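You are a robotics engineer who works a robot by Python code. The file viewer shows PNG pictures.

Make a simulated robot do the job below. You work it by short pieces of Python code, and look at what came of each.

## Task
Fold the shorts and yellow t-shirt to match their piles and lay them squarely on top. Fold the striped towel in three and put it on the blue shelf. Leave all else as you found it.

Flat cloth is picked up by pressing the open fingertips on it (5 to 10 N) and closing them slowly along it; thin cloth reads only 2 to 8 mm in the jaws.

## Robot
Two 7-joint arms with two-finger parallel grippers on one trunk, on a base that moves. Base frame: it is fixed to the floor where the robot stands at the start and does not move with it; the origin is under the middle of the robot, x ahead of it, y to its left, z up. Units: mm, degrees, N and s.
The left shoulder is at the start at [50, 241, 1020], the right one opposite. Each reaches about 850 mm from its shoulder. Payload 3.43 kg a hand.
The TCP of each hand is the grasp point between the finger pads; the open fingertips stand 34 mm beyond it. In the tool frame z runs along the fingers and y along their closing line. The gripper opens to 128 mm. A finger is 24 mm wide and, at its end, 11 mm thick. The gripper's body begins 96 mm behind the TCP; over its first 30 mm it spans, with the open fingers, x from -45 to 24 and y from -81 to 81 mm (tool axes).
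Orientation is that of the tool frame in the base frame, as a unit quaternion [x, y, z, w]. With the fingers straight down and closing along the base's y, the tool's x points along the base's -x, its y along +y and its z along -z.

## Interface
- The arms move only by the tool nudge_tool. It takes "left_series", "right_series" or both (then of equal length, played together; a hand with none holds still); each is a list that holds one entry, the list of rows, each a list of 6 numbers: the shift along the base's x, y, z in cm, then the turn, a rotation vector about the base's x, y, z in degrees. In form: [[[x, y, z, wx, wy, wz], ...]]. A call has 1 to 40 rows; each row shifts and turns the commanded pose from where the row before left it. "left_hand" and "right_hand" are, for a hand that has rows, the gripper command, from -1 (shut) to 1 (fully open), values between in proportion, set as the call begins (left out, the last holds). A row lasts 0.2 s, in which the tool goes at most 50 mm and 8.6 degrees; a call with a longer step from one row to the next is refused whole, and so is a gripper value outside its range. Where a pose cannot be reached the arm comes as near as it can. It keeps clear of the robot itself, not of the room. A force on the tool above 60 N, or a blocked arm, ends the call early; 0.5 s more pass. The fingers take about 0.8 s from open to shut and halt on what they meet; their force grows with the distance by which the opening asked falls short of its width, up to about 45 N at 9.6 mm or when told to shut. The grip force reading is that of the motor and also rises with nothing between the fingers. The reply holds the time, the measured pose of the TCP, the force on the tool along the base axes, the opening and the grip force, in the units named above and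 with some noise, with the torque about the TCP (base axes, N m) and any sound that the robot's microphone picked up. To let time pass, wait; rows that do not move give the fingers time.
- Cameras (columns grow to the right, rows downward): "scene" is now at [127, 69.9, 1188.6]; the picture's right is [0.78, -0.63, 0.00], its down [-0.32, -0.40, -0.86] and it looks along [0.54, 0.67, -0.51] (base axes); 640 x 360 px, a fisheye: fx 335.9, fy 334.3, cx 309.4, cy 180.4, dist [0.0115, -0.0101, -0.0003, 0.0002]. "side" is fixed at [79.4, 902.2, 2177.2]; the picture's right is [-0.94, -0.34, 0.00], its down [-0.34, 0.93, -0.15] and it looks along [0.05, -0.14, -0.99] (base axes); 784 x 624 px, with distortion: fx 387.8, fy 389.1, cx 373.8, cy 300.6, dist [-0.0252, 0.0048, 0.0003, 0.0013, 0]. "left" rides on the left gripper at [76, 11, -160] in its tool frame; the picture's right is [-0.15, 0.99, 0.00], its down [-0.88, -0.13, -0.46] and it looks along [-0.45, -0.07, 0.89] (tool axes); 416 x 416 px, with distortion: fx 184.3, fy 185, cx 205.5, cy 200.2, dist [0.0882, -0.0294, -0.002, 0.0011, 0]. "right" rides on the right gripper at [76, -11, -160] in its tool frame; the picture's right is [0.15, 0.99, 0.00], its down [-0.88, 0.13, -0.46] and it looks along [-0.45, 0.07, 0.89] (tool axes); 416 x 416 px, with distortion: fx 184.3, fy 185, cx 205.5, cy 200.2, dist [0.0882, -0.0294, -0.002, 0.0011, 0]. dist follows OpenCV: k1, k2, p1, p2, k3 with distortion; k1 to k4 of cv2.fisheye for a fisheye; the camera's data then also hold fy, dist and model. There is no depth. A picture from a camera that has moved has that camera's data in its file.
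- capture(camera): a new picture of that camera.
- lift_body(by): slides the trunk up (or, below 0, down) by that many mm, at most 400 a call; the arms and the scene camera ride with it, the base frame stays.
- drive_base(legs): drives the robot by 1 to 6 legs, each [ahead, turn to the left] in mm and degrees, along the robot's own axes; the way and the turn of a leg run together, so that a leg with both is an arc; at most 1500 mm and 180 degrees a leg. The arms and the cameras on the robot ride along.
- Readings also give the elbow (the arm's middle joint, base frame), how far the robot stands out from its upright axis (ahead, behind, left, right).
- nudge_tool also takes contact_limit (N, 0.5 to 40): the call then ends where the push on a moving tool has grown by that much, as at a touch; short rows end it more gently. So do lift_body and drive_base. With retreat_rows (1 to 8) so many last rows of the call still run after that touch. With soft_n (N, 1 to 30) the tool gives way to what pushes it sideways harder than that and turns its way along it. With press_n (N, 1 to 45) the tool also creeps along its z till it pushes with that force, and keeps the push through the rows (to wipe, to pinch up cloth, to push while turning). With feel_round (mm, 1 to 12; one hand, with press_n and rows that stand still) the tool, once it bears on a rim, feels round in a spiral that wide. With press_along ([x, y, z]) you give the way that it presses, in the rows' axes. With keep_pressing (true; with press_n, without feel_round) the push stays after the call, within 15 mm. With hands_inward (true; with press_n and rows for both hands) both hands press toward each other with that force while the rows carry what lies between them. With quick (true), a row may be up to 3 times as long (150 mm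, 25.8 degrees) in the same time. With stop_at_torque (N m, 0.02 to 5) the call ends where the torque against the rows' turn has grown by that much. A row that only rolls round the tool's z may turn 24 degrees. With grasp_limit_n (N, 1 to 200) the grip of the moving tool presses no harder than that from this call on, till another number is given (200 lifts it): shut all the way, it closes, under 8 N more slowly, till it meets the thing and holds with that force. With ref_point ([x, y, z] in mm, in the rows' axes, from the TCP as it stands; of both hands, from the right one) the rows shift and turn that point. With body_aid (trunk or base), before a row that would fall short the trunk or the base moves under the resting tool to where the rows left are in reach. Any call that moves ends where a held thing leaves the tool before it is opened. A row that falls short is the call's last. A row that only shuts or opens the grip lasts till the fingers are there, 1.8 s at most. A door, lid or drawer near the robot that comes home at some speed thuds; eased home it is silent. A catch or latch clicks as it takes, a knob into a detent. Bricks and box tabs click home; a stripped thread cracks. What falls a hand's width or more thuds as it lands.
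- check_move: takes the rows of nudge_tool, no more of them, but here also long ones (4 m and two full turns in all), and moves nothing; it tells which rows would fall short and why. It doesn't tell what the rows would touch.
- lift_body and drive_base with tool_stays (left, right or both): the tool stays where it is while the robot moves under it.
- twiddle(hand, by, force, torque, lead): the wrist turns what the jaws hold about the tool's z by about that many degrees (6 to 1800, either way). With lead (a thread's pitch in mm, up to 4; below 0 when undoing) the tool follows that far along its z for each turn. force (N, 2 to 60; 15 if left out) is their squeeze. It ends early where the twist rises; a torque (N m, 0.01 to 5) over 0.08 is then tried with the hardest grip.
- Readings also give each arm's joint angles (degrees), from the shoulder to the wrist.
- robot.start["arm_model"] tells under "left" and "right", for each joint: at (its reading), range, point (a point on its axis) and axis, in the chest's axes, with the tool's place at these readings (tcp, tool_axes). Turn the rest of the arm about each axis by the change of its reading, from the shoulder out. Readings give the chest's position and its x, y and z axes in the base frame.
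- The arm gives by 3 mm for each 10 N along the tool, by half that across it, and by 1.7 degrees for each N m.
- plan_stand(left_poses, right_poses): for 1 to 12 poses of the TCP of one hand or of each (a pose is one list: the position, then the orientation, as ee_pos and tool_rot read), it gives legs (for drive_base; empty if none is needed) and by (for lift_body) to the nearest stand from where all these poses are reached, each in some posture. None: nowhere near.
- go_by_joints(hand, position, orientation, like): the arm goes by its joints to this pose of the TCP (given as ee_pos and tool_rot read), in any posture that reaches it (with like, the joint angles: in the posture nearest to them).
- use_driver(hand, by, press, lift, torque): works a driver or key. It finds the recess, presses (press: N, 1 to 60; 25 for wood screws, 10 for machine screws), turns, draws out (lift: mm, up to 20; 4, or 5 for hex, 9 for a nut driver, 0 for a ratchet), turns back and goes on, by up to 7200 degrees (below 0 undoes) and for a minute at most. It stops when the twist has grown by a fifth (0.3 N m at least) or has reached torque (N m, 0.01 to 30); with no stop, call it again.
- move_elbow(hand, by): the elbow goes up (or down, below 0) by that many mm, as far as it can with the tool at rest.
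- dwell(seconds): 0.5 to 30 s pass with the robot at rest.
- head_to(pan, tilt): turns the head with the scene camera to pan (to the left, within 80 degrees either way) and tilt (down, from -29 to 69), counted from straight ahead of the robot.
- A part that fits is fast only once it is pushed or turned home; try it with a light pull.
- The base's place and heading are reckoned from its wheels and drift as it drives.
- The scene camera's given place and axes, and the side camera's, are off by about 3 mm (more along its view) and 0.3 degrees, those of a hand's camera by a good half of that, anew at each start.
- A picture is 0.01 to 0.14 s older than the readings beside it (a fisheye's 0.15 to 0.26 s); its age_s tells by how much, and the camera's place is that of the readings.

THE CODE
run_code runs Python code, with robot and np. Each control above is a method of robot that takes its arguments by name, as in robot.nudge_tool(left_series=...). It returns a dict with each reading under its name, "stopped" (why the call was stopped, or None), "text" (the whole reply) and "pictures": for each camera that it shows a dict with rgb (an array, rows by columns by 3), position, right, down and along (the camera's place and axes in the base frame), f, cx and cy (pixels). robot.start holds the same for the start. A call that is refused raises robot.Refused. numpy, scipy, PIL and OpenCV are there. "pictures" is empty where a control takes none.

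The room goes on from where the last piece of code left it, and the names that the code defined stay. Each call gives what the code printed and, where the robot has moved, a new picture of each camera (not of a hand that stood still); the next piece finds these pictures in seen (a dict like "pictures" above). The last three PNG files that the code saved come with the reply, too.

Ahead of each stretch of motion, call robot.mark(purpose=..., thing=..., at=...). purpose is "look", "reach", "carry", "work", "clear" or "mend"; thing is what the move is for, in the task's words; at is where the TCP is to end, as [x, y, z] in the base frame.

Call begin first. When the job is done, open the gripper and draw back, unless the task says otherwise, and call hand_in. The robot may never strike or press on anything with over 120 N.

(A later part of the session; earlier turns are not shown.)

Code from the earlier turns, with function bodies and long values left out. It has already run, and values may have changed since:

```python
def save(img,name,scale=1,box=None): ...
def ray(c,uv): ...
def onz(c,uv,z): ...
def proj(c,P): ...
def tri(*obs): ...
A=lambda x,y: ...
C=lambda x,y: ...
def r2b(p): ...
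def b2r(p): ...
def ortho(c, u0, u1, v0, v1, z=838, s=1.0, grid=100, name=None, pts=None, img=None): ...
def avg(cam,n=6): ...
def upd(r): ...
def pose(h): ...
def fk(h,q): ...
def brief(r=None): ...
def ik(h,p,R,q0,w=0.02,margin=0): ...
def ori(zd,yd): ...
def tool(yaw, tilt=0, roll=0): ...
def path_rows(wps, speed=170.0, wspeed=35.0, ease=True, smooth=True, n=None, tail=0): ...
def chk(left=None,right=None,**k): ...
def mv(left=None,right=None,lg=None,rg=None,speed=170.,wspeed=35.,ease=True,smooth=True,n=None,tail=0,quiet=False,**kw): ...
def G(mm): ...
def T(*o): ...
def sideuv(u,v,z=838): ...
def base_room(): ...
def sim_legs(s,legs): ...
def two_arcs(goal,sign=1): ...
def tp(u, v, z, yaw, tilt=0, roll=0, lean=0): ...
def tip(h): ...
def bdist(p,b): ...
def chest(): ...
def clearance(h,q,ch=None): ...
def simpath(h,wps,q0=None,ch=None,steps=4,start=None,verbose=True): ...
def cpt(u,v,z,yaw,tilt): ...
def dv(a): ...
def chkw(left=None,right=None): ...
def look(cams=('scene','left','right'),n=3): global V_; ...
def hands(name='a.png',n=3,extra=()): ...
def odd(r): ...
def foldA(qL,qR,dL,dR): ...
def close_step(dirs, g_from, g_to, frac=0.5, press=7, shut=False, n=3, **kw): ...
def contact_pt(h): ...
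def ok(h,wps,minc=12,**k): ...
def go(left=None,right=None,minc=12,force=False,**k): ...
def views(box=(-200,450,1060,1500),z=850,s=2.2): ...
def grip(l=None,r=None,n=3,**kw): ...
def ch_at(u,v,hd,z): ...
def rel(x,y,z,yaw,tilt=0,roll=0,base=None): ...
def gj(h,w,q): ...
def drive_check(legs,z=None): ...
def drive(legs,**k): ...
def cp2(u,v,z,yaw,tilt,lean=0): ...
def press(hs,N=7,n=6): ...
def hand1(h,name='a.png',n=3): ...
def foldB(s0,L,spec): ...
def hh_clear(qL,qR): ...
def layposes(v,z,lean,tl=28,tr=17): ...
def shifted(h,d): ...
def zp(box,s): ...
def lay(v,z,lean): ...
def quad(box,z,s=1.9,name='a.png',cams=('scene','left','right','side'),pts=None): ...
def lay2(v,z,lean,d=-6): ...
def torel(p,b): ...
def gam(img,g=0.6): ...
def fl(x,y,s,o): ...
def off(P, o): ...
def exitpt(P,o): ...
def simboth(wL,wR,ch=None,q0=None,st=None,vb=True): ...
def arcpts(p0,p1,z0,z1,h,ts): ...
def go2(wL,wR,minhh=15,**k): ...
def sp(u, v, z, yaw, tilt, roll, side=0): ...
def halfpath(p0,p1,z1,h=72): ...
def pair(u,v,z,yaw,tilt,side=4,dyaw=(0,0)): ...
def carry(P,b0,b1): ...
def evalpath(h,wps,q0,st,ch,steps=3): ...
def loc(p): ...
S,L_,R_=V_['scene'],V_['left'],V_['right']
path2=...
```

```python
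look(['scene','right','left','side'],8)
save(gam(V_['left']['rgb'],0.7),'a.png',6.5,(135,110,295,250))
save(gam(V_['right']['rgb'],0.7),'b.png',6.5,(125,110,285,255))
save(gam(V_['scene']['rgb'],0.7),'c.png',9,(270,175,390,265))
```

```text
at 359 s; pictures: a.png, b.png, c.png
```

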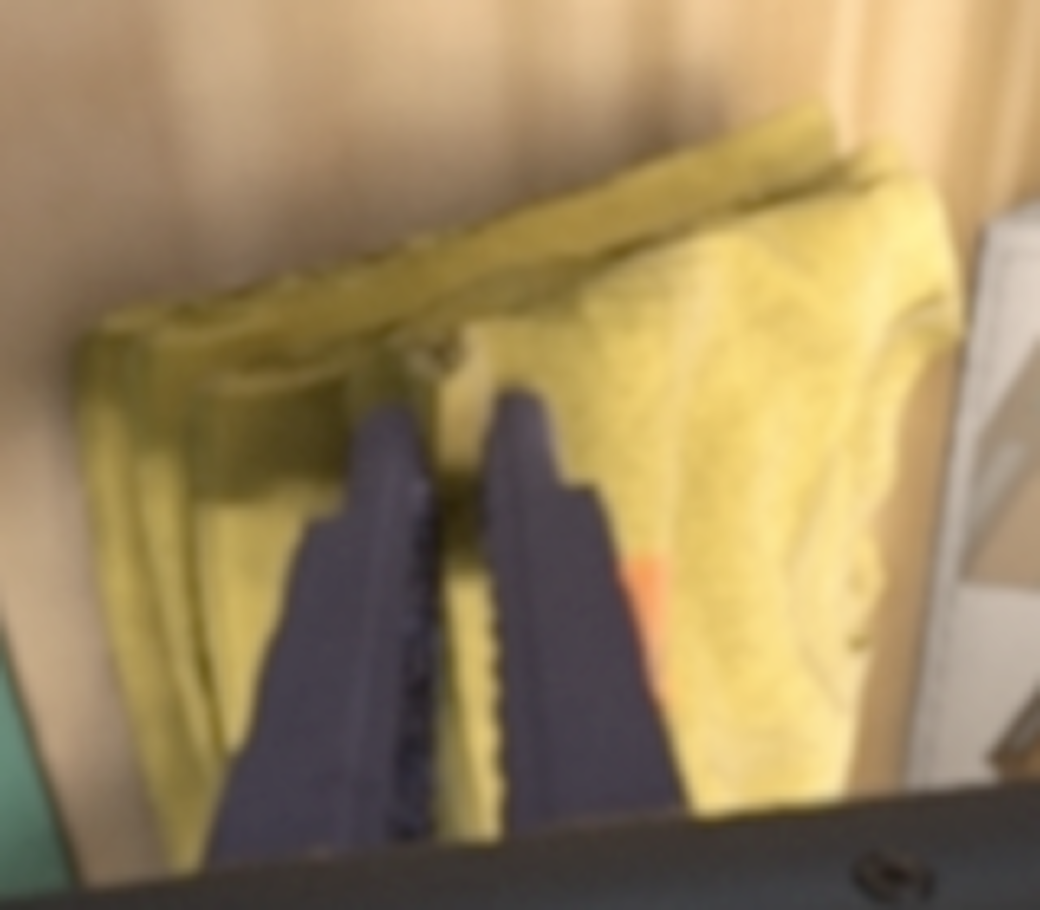

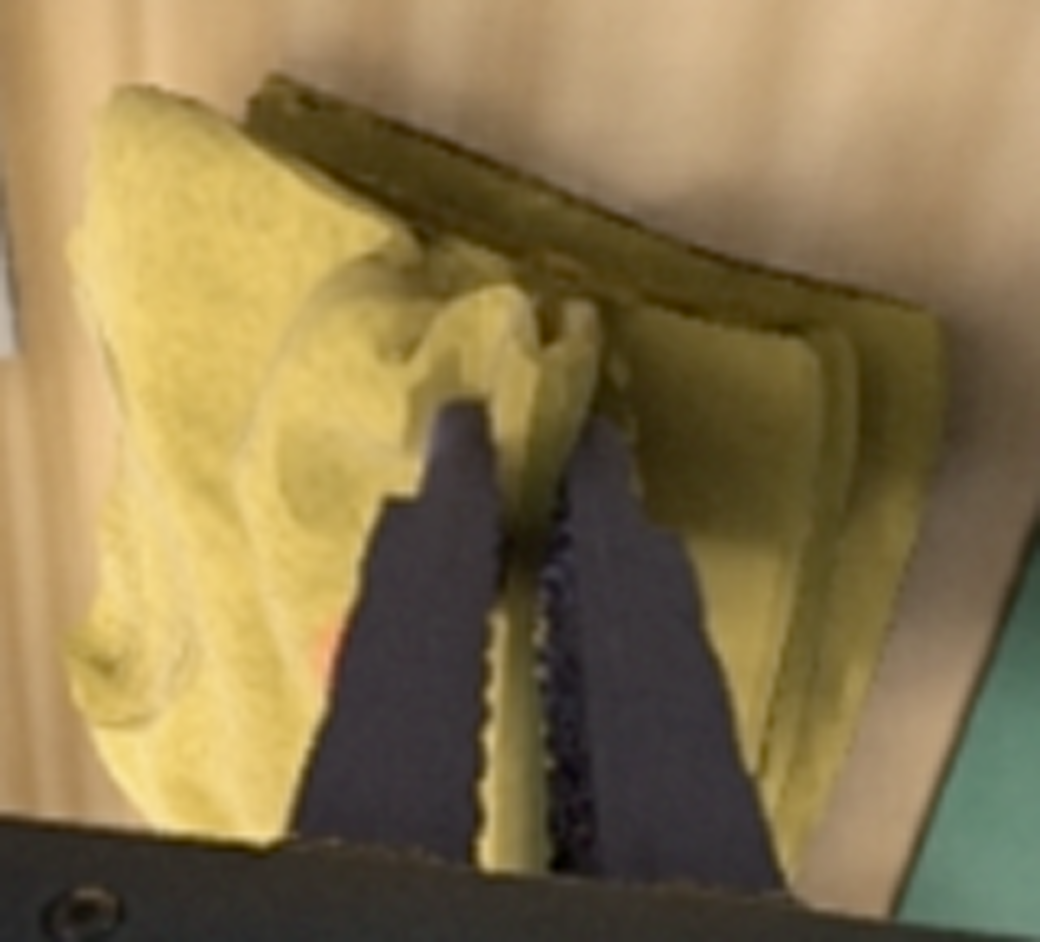

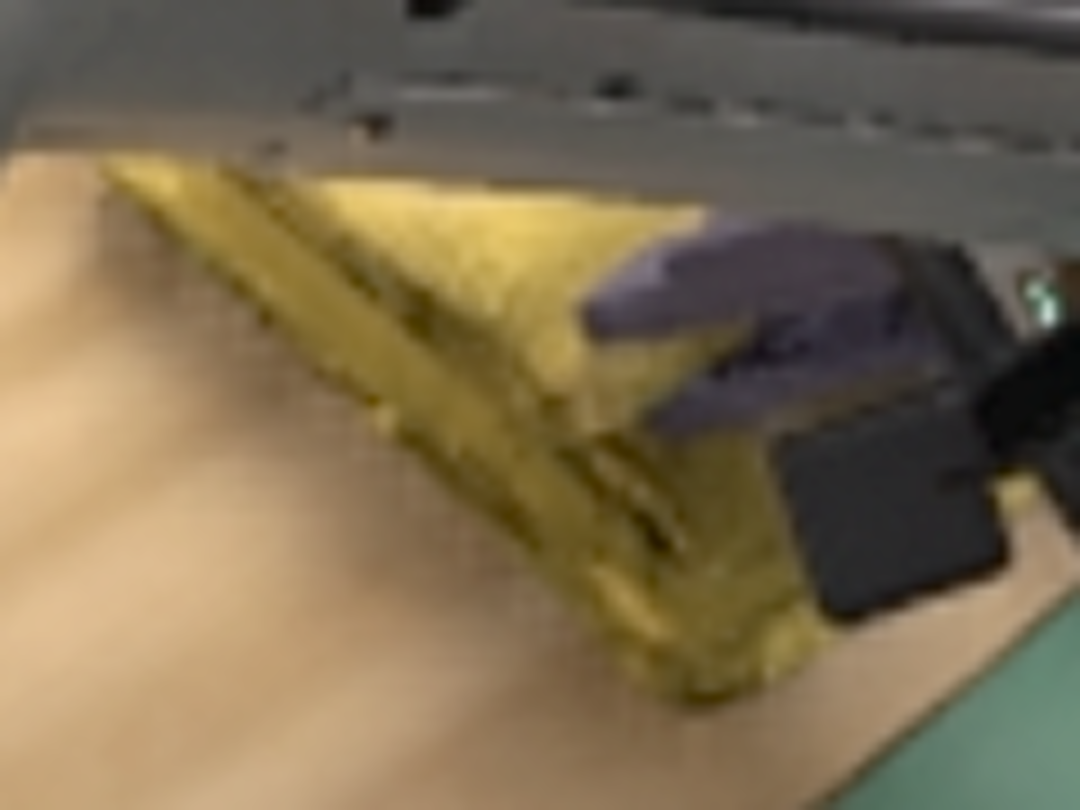

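```python
up=[pair(672,1165,990,91,39,5),pair(672,1225,1075,91,42,5),pair(672,1290,1122,91,45,5),pair(672,1336,1112,91,46,5),pair(672,1338,1068,91,45,5)]
dn=[pair(672,1290,1064,91,42,5),pair(672,1235,1048,91,40,5),pair(672,1185,1012,91,40,5),pair(672,1152,965,91,40,5),pair(672,1138,922,91,40,5)]
qq=simboth([p[0] for p in up+dn],[p[1] for p in up+dn])
```

```text
left q [  94  -14  -98   74   62 -103   37] err 0.0 elb [ 341. 1154. 1234.] (141, 'green', 'body')
right q [ 78  52 -76  97  84 -55 -84] err 0.0 elb [ 767.  697. 1177.] (141, 'green', 'body')
   hh 49.0 dist 117
left q [ 102  -10  -94   71   64 -105   27] err 0.0 elb [ 322. 1171. 1279.] (133, 'shelf', 'elbow')
right q [ 86  42 -73  86  87 -61 -84] err 0.0 elb [ 762.  753. 1205.] (160, 'shelf', 'body')
   hh 47.0 dist 116
left q [ 106   -6  -94   66   63 -102   18] err 0.0 elb [ 306. 1182. 1300.] (110, 'shelf', 'body')
right q [ 91  30 -72  71  88 -62 -88] err 0.0 elb [ 741.  813. 1225.] (106, 'shelf', 'body')
   hh 45.0 dist 116
left q [105  -4 -97  62  61 -97  14] err 0.0 elb [ 299. 1193. 1292.] (65, 'shelf', 'body')
right q [ 90  22 -72  58  88 -59 -94] err 0.0 elb [ 718.  854. 1224.] (62, 'shelf', 'body')
   hh 45.0 dist 116
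left q [101  -3 -98  64  59 -95  16] err 0.0 elb [ 299. 1199. 1270.] (57, 'shelf', 'body')
right q [ 87  21 -74  58  87 -56 -94] err 0.0 elb [ 718.  855. 1205.] (55, 'shelf', 'body')
   hh 45.0 dist 116
left q [101  -5 -96  68  62 -99  21] err 0.0 elb [ 305. 1193. 1272.] (64, 'shelf', 'body')
right q [ 87  30 -74  70  87 -60 -89] err 0.0 elb [ 740.  817. 1205.] (62, 'shelf', 'body')
   hh 47.0 dist 116
left q [ 100   -8  -95   72   63 -102   27] err 0.0 elb [ 318. 1180. 1265.] (106, 'shelf', 'body')
right q [ 85  39 -75  83  87 -61 -86] err 0.0 elb [ 758.  768. 1198.] (103, 'shelf', 'body')
   hh 48.0 dist 117
left q [  96  -13  -97   74   63 -104   35] err 0.0 elb [ 335. 1162. 1246.] (123, 'shelf', 'elbow')
right q [ 80  49 -76  94  85 -57 -84] err 0.0 elb [ 766.  715. 1183.] (153, 'shelf', 'body')
   hh 48.0 dist 117
left q [  91  -17 -100   73   61 -103   40] err 0.0 elb [ 348. 1144. 1219.] (141, 'shelf', 'elbow')
right q [ 74  55 -77 100  82 -51 -84] err 0.0 elb [ 766.  679. 1168.] (167, 'green', 'body')
   hh 48.0 dist 117
left q [  87  -19 -104   71   58 -101   43] err 0.0 elb [ 354. 1133. 1195.] (124, 'green', 'body')
right q [ 70  57 -79 101  80 -46 -85] err 0.0 elb [ 763.  667. 1154.] (124, 'green', 'body')
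   hh 48.0 dist 117
at 359 s; pictures: none, as the robot has not moved
```

```python
robot.mark(purpose='mend',thing='yellow t-shirt: lay it again without the ruck',at=[float(v) for v in dn[-1][1][0]])
up=[pair(672,1168,992,91,39,5),pair(672,1222,1078,91,42,5),pair(672,1280,1128,91,44,5),pair(672,1330,1122,91,45,5),pair(672,1336,1092,91,45,5)]
r=go2([p[0] for p in up],[p[1] for p in up],speed=130,tail=2)
look(['scene','right','left','side'],4)
S,L_,R_=V_['scene'],V_['left'],V_['right']
save(gam(S['rgb'],0.7),'a.png',4.5,(220,40,440,260)); save(gam(L_['rgb'],0.7),'b.png',5,(70,110,270,260)); save(gam(R_['rgb'],0.7),'c.png',5,(160,110,360,260))
```

```text
hh 45.0
left sim: err 0.0 clear (59, 'shelf', 'body') q [103  -3 -97  63  60 -96  15]
right sim: err 0.0 clear (57, 'shelf', 'body') q [ 89  21 -73  58  88 -59 -94]
every row is in reach
left room [ 605.9 1310.9 1115.5] tip [ 607.8 1335.1 1091.6] z [ 0.06  0.71 -0.7 ] y [-0.08  0.7   0.71] F [0.4, 1.4, -0.5] gap 8.3 gf 32.7 
    q [102.8, -2.8, -97.1, 63.9, 59.9, -96.2, 15.3] elb [ 298. 1199. 1282.]
right room [ 738.6 1312.7 1115.5] tip [ 736.  1336.6 1091.4] z [-0.08  0.7  -0.71] y [-0.05 -0.71 -0.7 ] F [-1.5, -0.2, 0.9] gap 8.6 gf 45.0 
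    q [88.3, 21.0, -71.7, 57.4, 87.0, -59.8, -94.1] elb [ 717.  857. 1214.]
base room [239.  797.4] hd 51.1 chest z 1216.0 out [750.0, 280.0, 290.0, 410.0] stopped None t 362.5
at 365 s; pictures: scene, right, left, side, a.png, b.png, c.png
```

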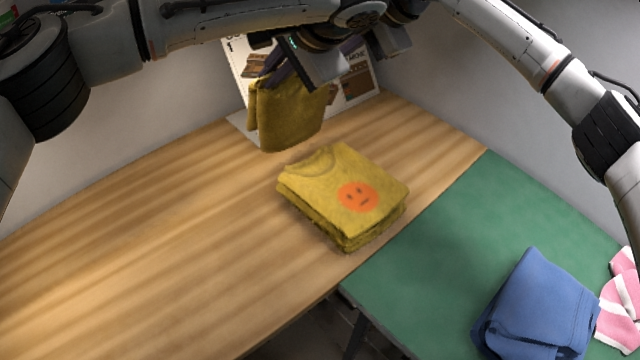

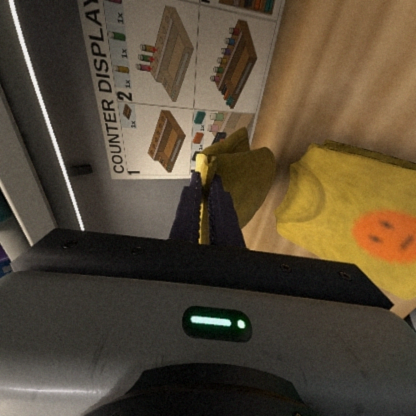

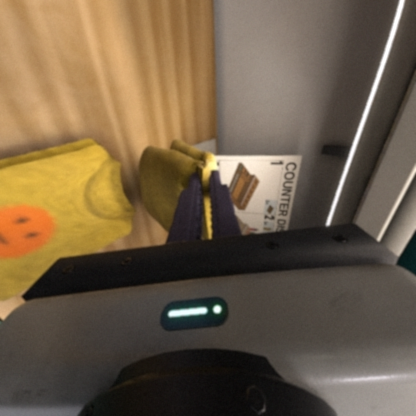

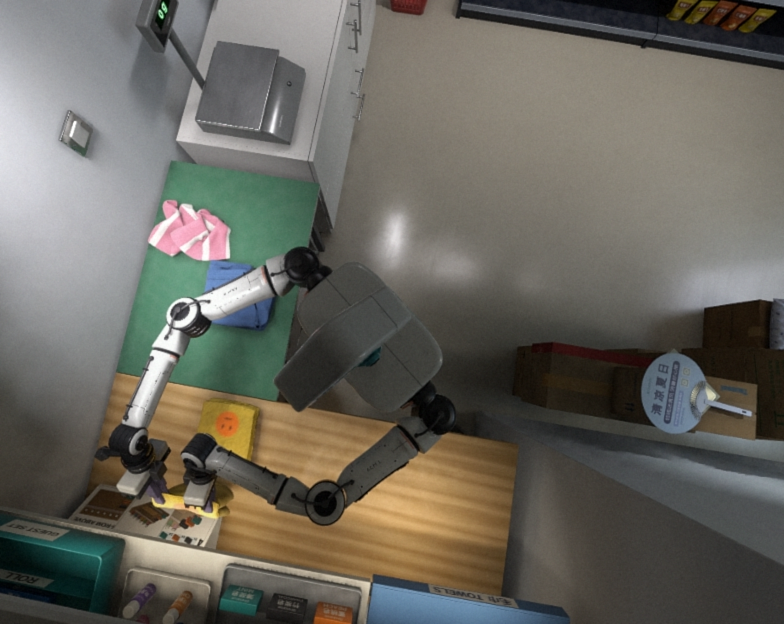

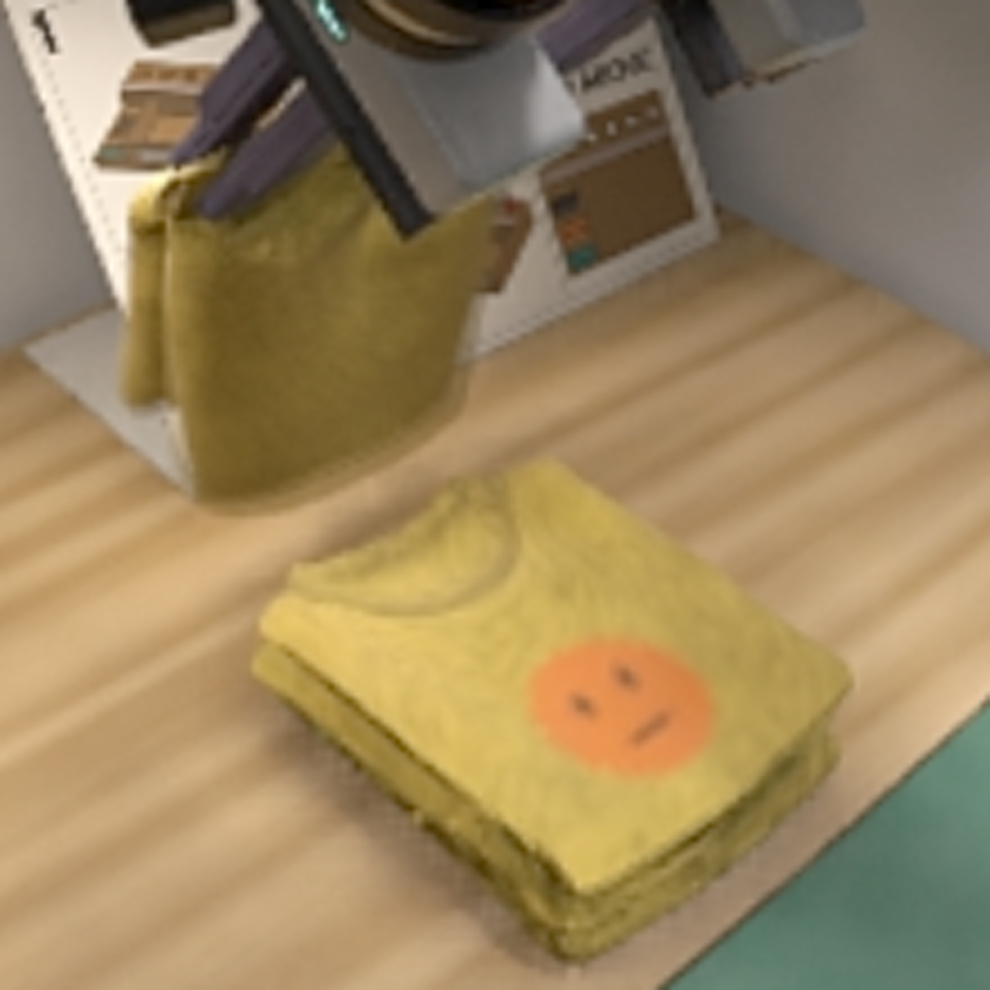

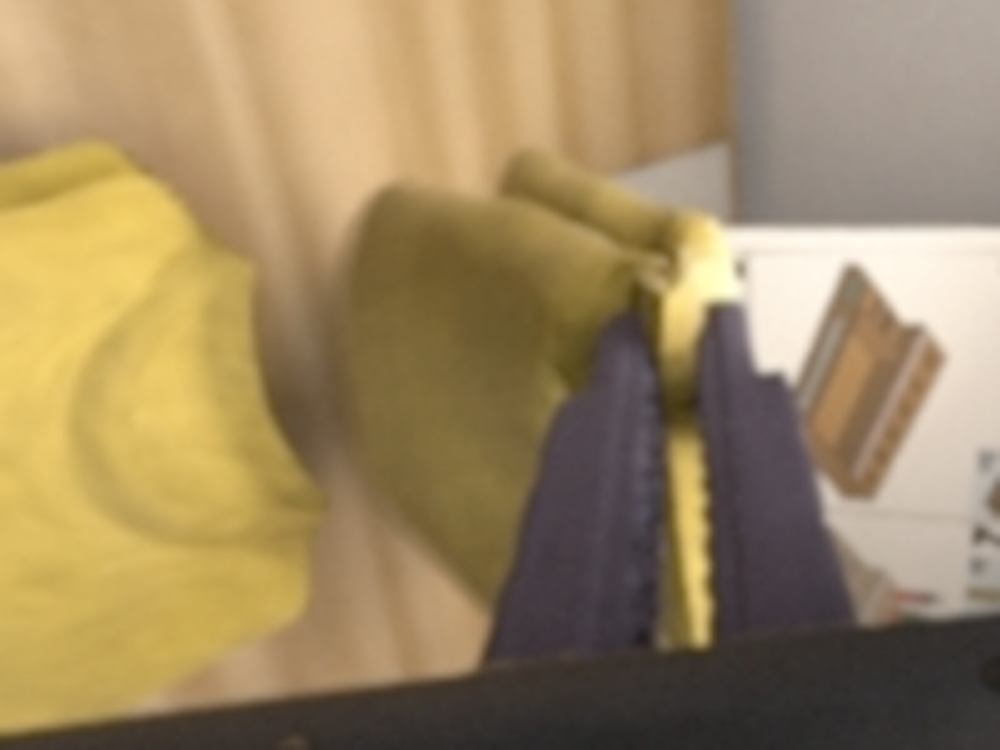

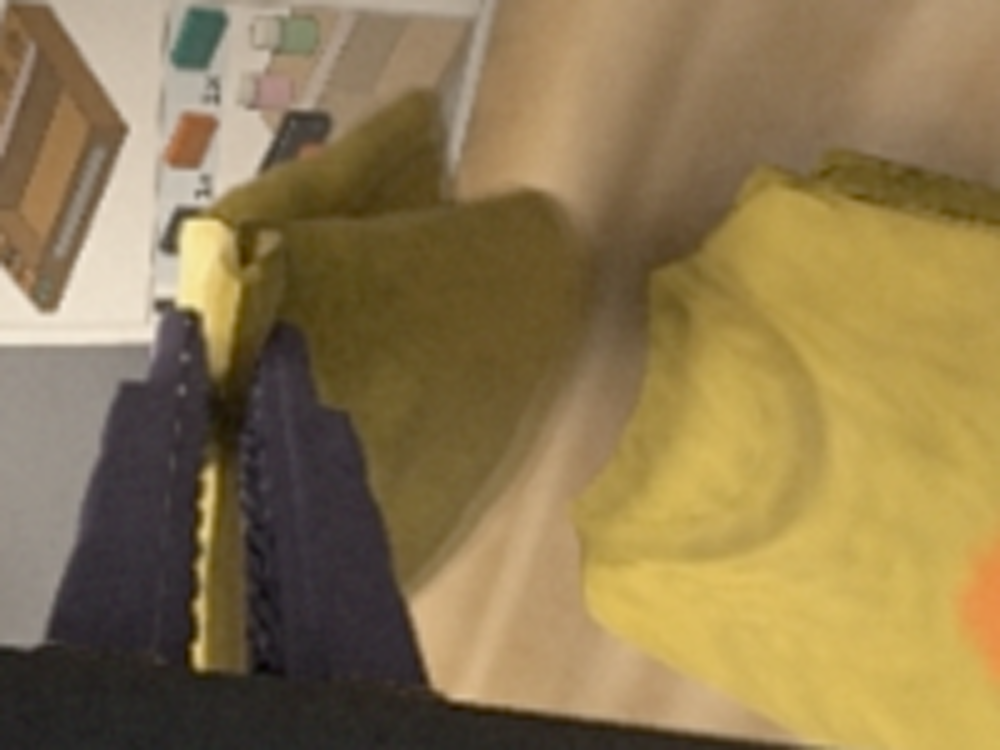

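```python
dn=[pair(671,1326,1056,91,44,5),pair(671,1280,1047,91,42,5),pair(671,1230,1026,91,41,5),pair(671,1190,990,91,41,5),pair(671,1167,950,91,42,5),pair(671,1156,926,91,43,5),pair(671,1139,921,91,44,5)]
r=go2([p[0] for p in dn],[p[1] for p in dn],speed=100,tail=1)
look(['scene','right','left','side'],6)
save(gam(V_['left']['rgb'],0.7),'a.png',6.5,(135,110,295,250))
save(gam(V_['right']['rgb'],0.7),'b.png',6.5,(125,110,285,255))
o=ortho(V_['side'],540,820,1060,1370,z=905,s=3.2,grid=20,name='c.png')
```

```text
hh 46.0
left sim: err 0.0 clear (63, 'shelf', 'body') q [  86  -21 -106   70   56 -102   44]
right sim: err 0.0 clear (60, 'shelf', 'body') q [ 66  59 -77 103  78 -41 -85]
left hand would fall short: row 6, 7 (row 6: the arm would meet the robot's body; short by 9.0 mm and 0.0 degrees; no clear posture reaches the last pose from here; it does with the tool turned by [-15.0, -3.0, -1.0] degrees about the base axes; with body_aid the robot looks for a place from which the rows are in reach)
NOT MOVED
at 365 s; pictures: scene, side, a.png, b.png, c.png
```

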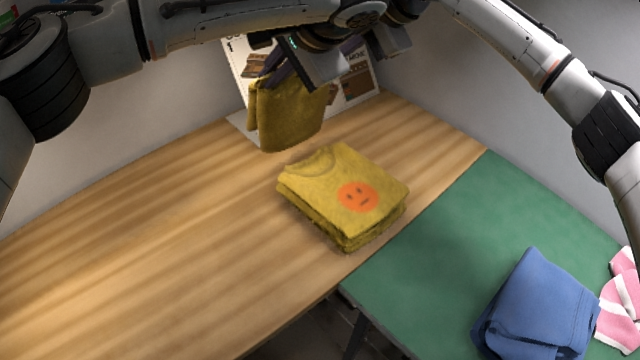

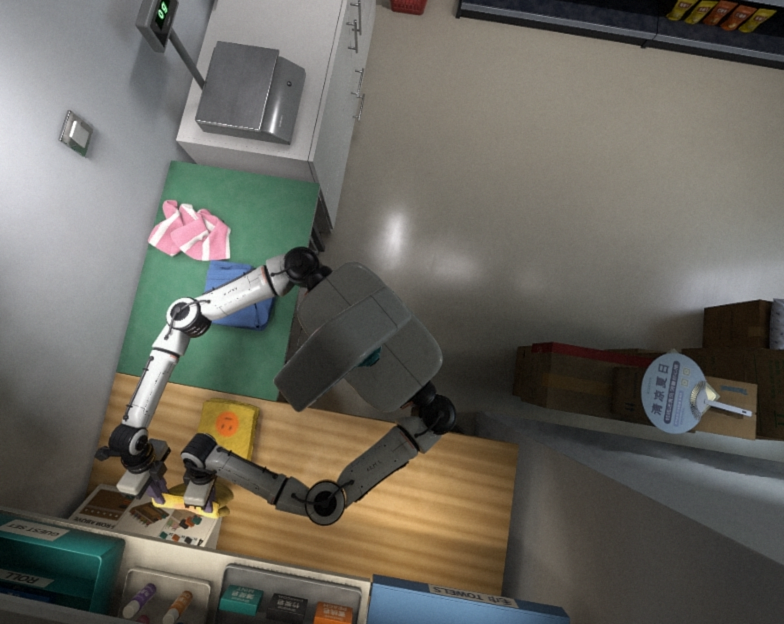

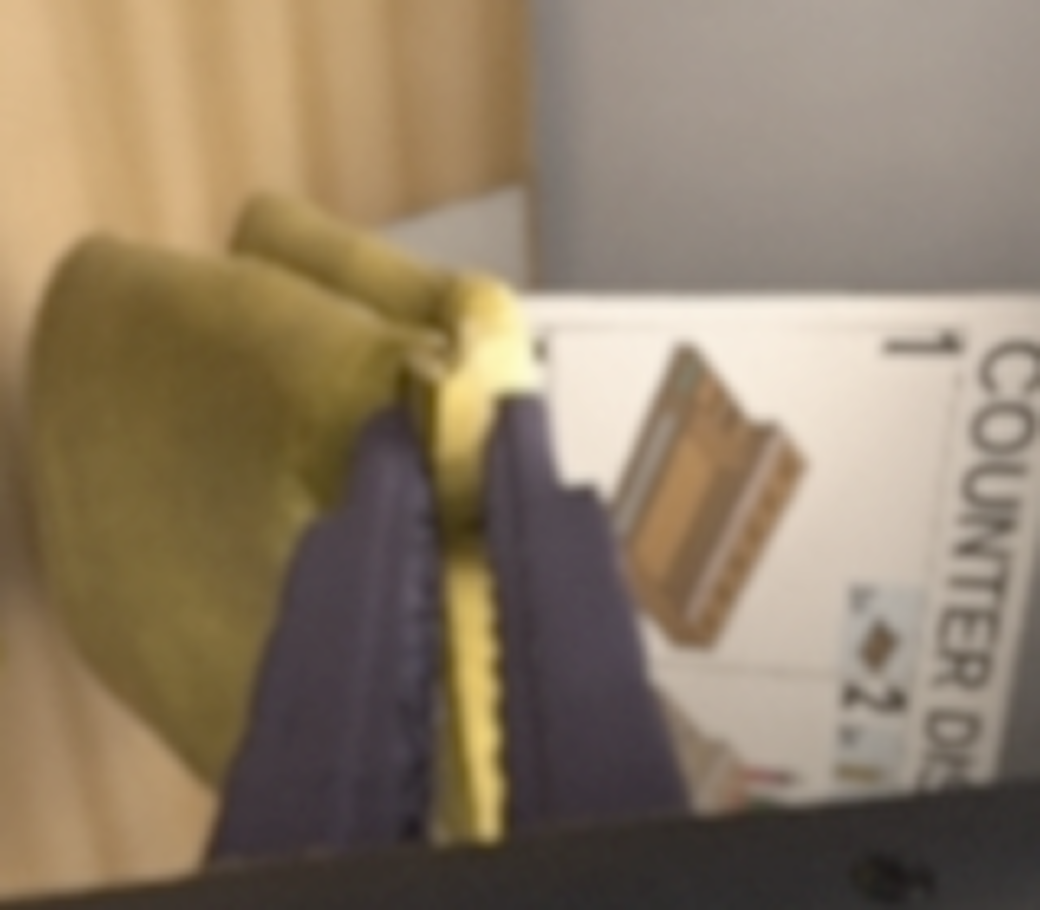

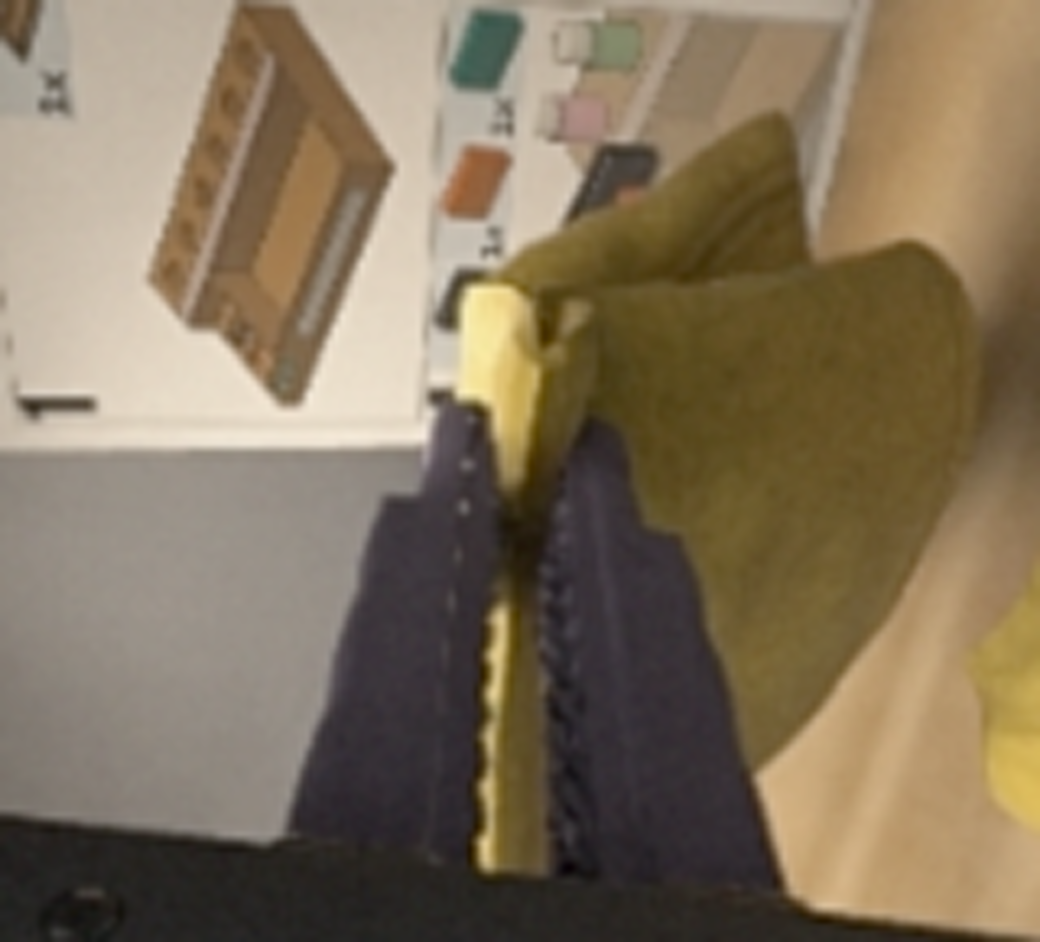

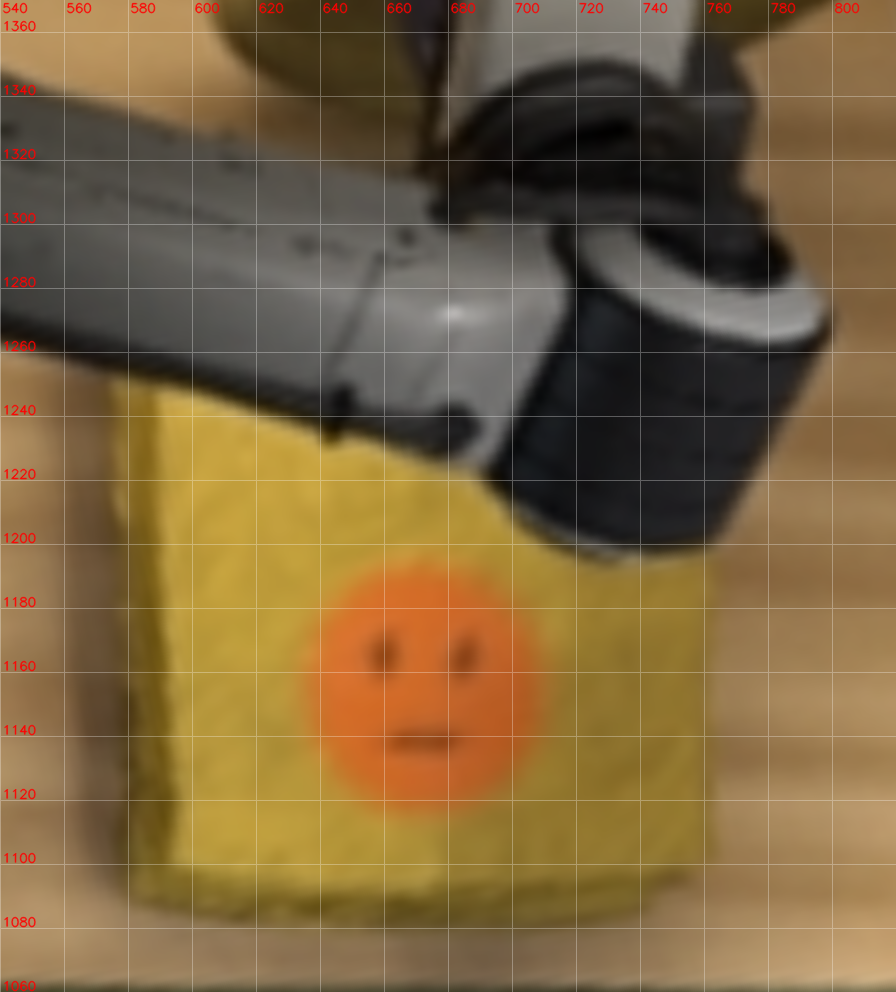

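```python
dn=[pair(670,1326,1056,91,44,5),pair(670,1280,1047,91,42,5),pair(670,1230,1026,91,40,4),pair(670,1190,990,91,39,4),pair(670,1167,950,91,38,4),pair(670,1156,926,91,37,3),pair(670,1139,921,91,37,3)]
r=go2([p[0] for p in dn],[p[1] for p in dn],speed=100,tail=1)
if r:
    look(['scene','right','left','side'],6)
    save(gam(V_['left']['rgb'],0.7),'a.png',6.5,(135,110,295,250))
    save(gam(V_['right']['rgb'],0.7),'b.png',6.5,(125,110,285,255))
    o=ortho(V_['side'],540,820,1060,1370,z=905,s=3.2,grid=20,name='c.png')
```

```text
hh 35.0
left sim: err 0.0 clear (63, 'shelf', 'body') q [  86  -18 -102   70   60 -100   40]
right sim: err 0.0 clear (60, 'shelf', 'body') q [ 70  55 -79 101  77 -50 -83]
every row is in reach
left room [ 605.  1117.3  947.8] tip [ 606.1 1137.9  920.8] z [ 0.03  0.61 -0.8 ] y [-0.05  0.8   0.6 ] F [-0.4, 1.5, -0.1] gap 8.3 gf 33.6 
    q [83.4, -17.8, -98.6, 70.1, 55.4, -103.0, 38.0] elb [ 349. 1138. 1180.]
right room [ 736.1 1119.7  949. ] tip [ 734.4 1140.3  922. ] z [-0.05  0.61 -0.79] y [-0.02 -0.8  -0.61] F [-1.9, 0.1, 2.3] gap 8.6 gf 45.0 
    q [71.5, 55.0, -80.1, 101.0, 77.0, -49.3, -82.3] elb [ 765.  677. 1158.]
base room [239.  797.4] hd 51.1 chest z 1216.1 out [600.0, 280.0, 300.0, 550.0] stopped None t 369.6
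at 370 s; pictures: scene, right, left, side, a.png, b.png, c.png
```

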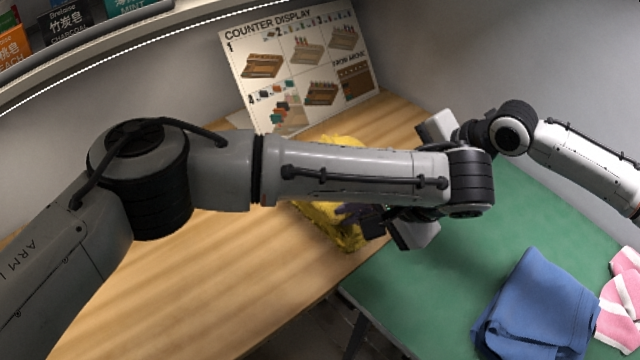

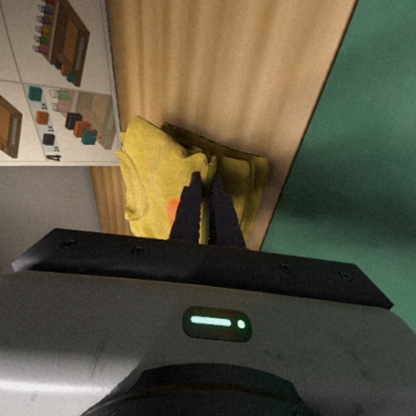

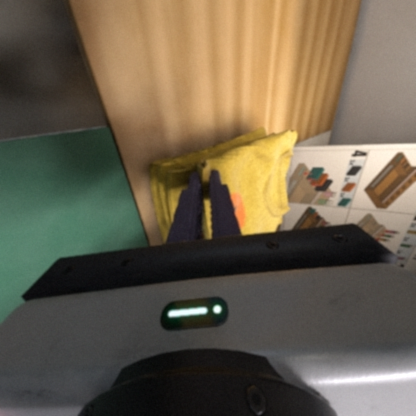

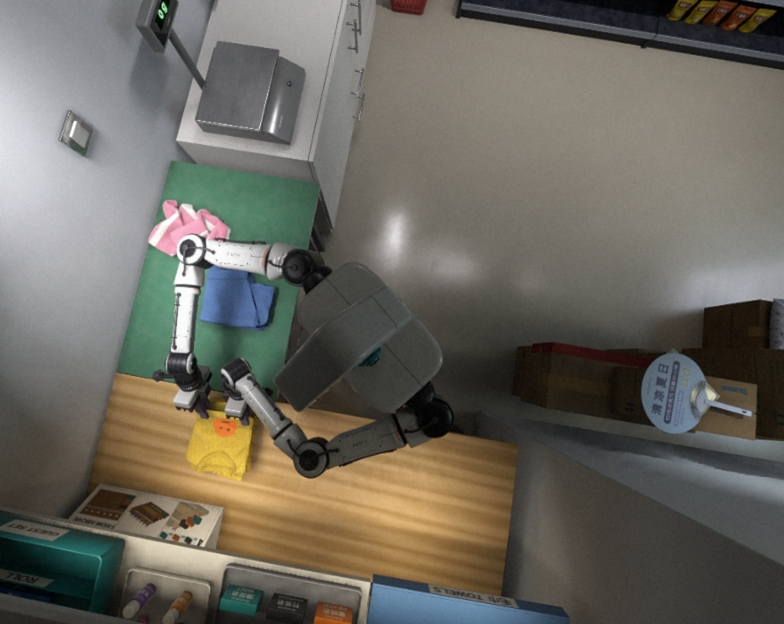

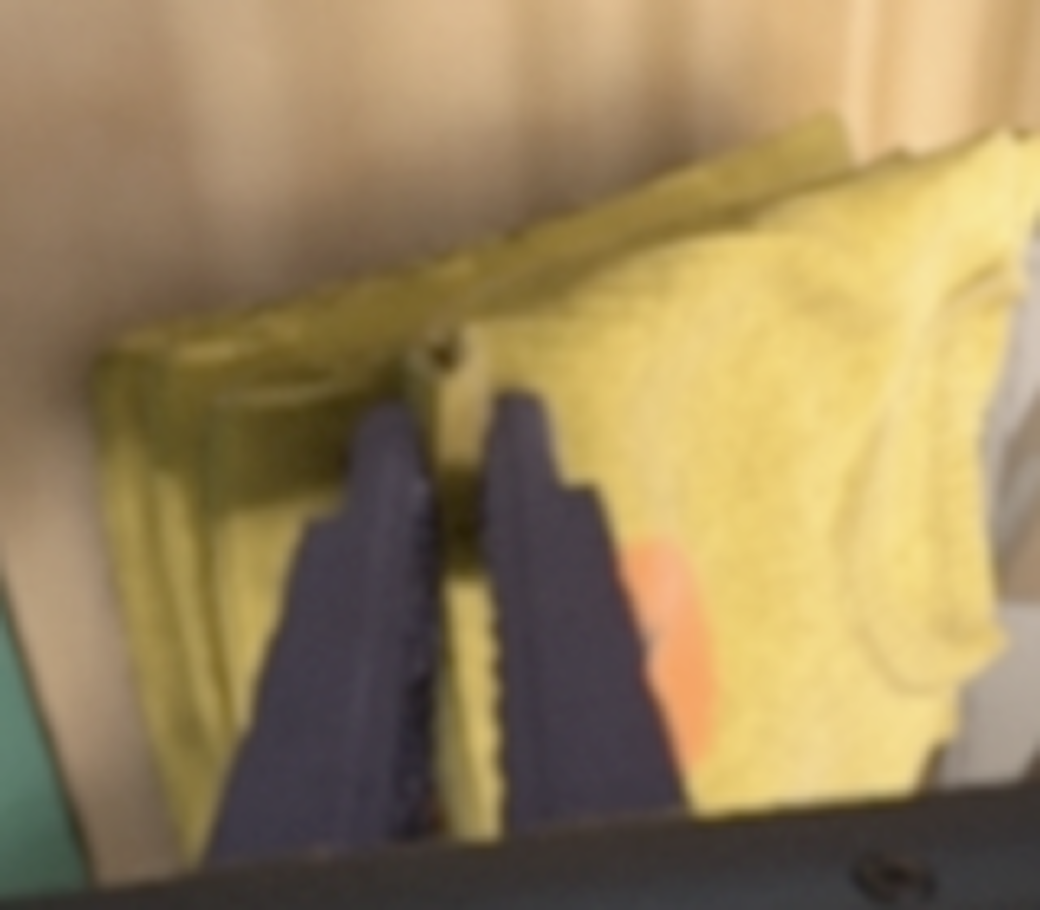

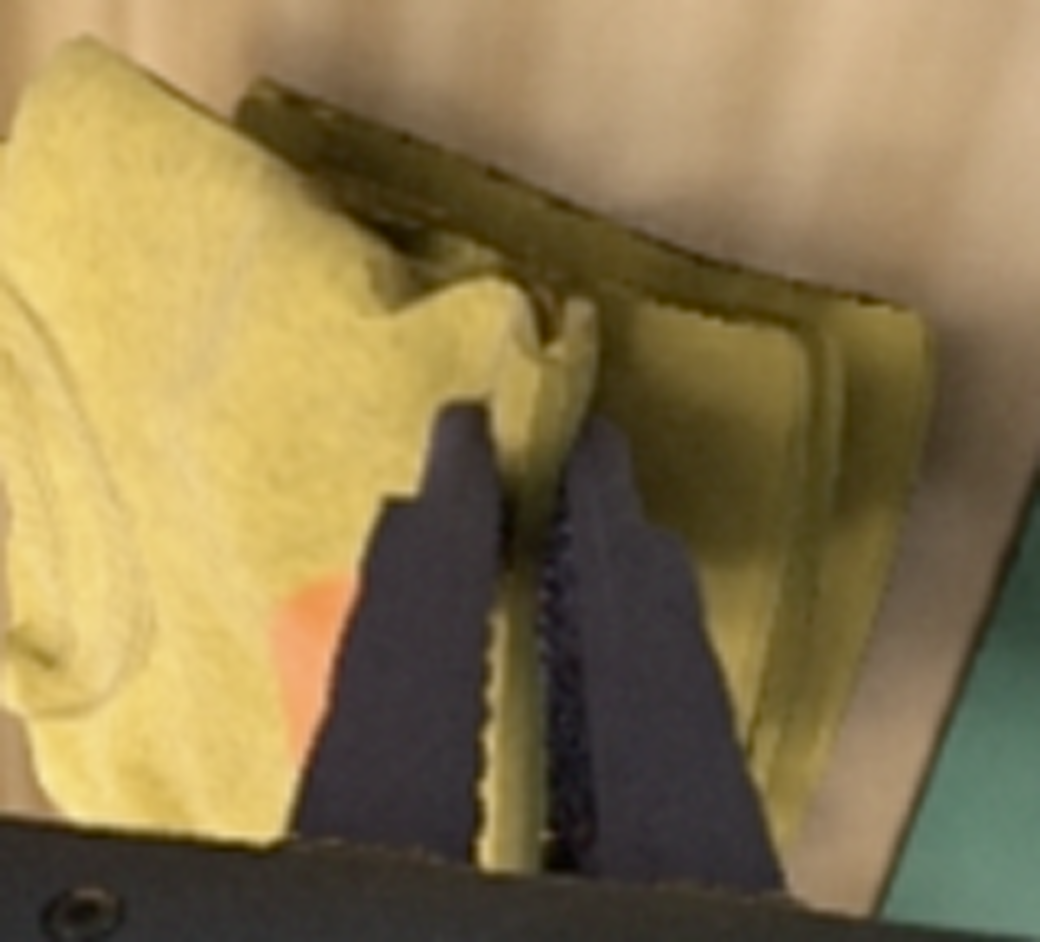

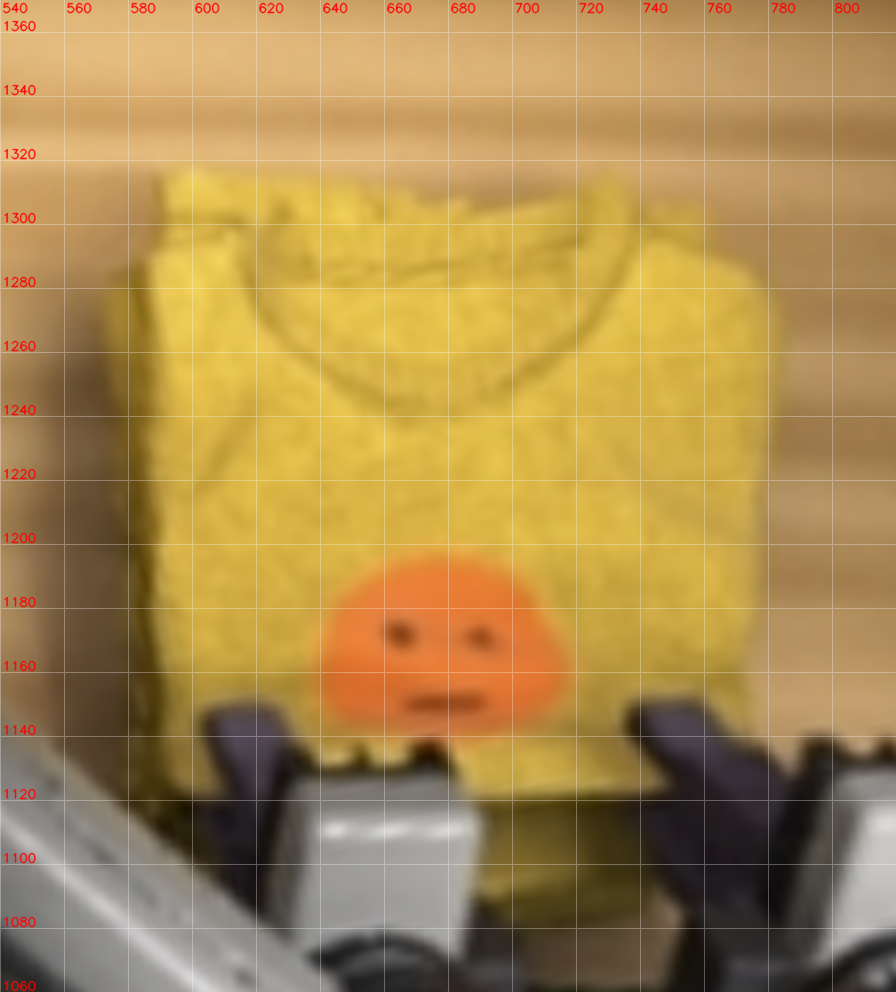

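```python
brief()
look(['scene','side','left','right'],2)
hands()
```

```text
left room [ 605.  1117.3  947.8] tip [ 606.1 1137.9  920.8] z [ 0.03  0.61 -0.8 ] y [-0.05  0.8   0.6 ] F [-0.4, 1.5, -0.1] gap 8.3 gf 33.6 
    q [83.4, -17.8, -98.6, 70.1, 55.4, -103.0, 38.0] elb [ 349. 1138. 1180.]
right room [ 736.1 1119.7  949. ] tip [ 734.4 1140.3  922. ] z [-0.05  0.61 -0.79] y [-0.02 -0.8  -0.61] F [-1.9, 0.1, 2.3] gap 8.6 gf 45.0 
    q [71.5, 55.0, -80.1, 101.0, 77.0, -49.3, -82.3] elb [ 765.  677. 1158.]
base room [239.  797.4] hd 51.1 chest z 1216.1 out [600.0, 280.0, 300.0, 550.0] stopped None t 369.6
at 370 s; pictures: a.png
```

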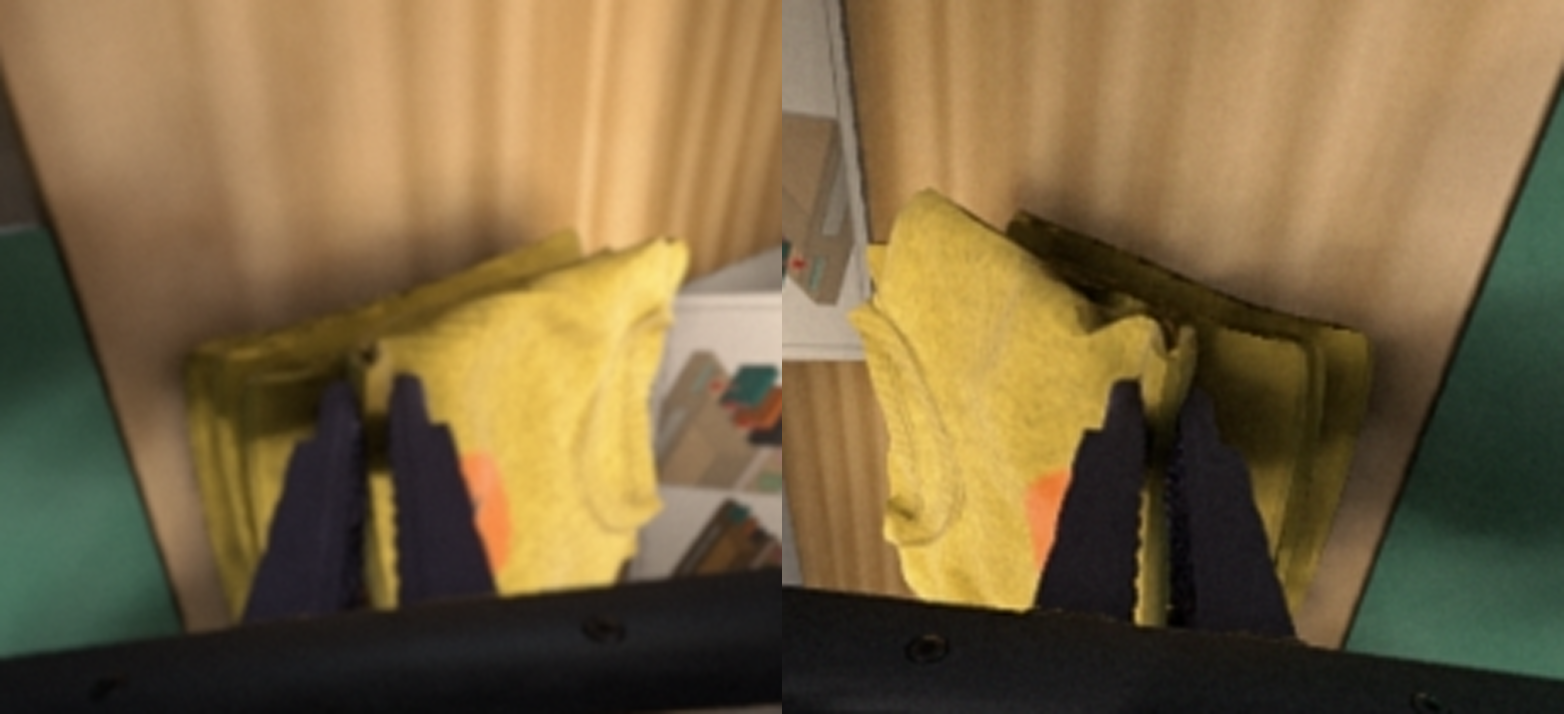

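```python
look(['scene','side','left','right'],3)
save(V_['scene']['rgb'],'a.png',2.4)
ortho(V_['side'],480,900,980,1450,z=895,s=2.2,grid=50,name='b.png')
```

```text
at 370 s; pictures: a.png, b.png
```

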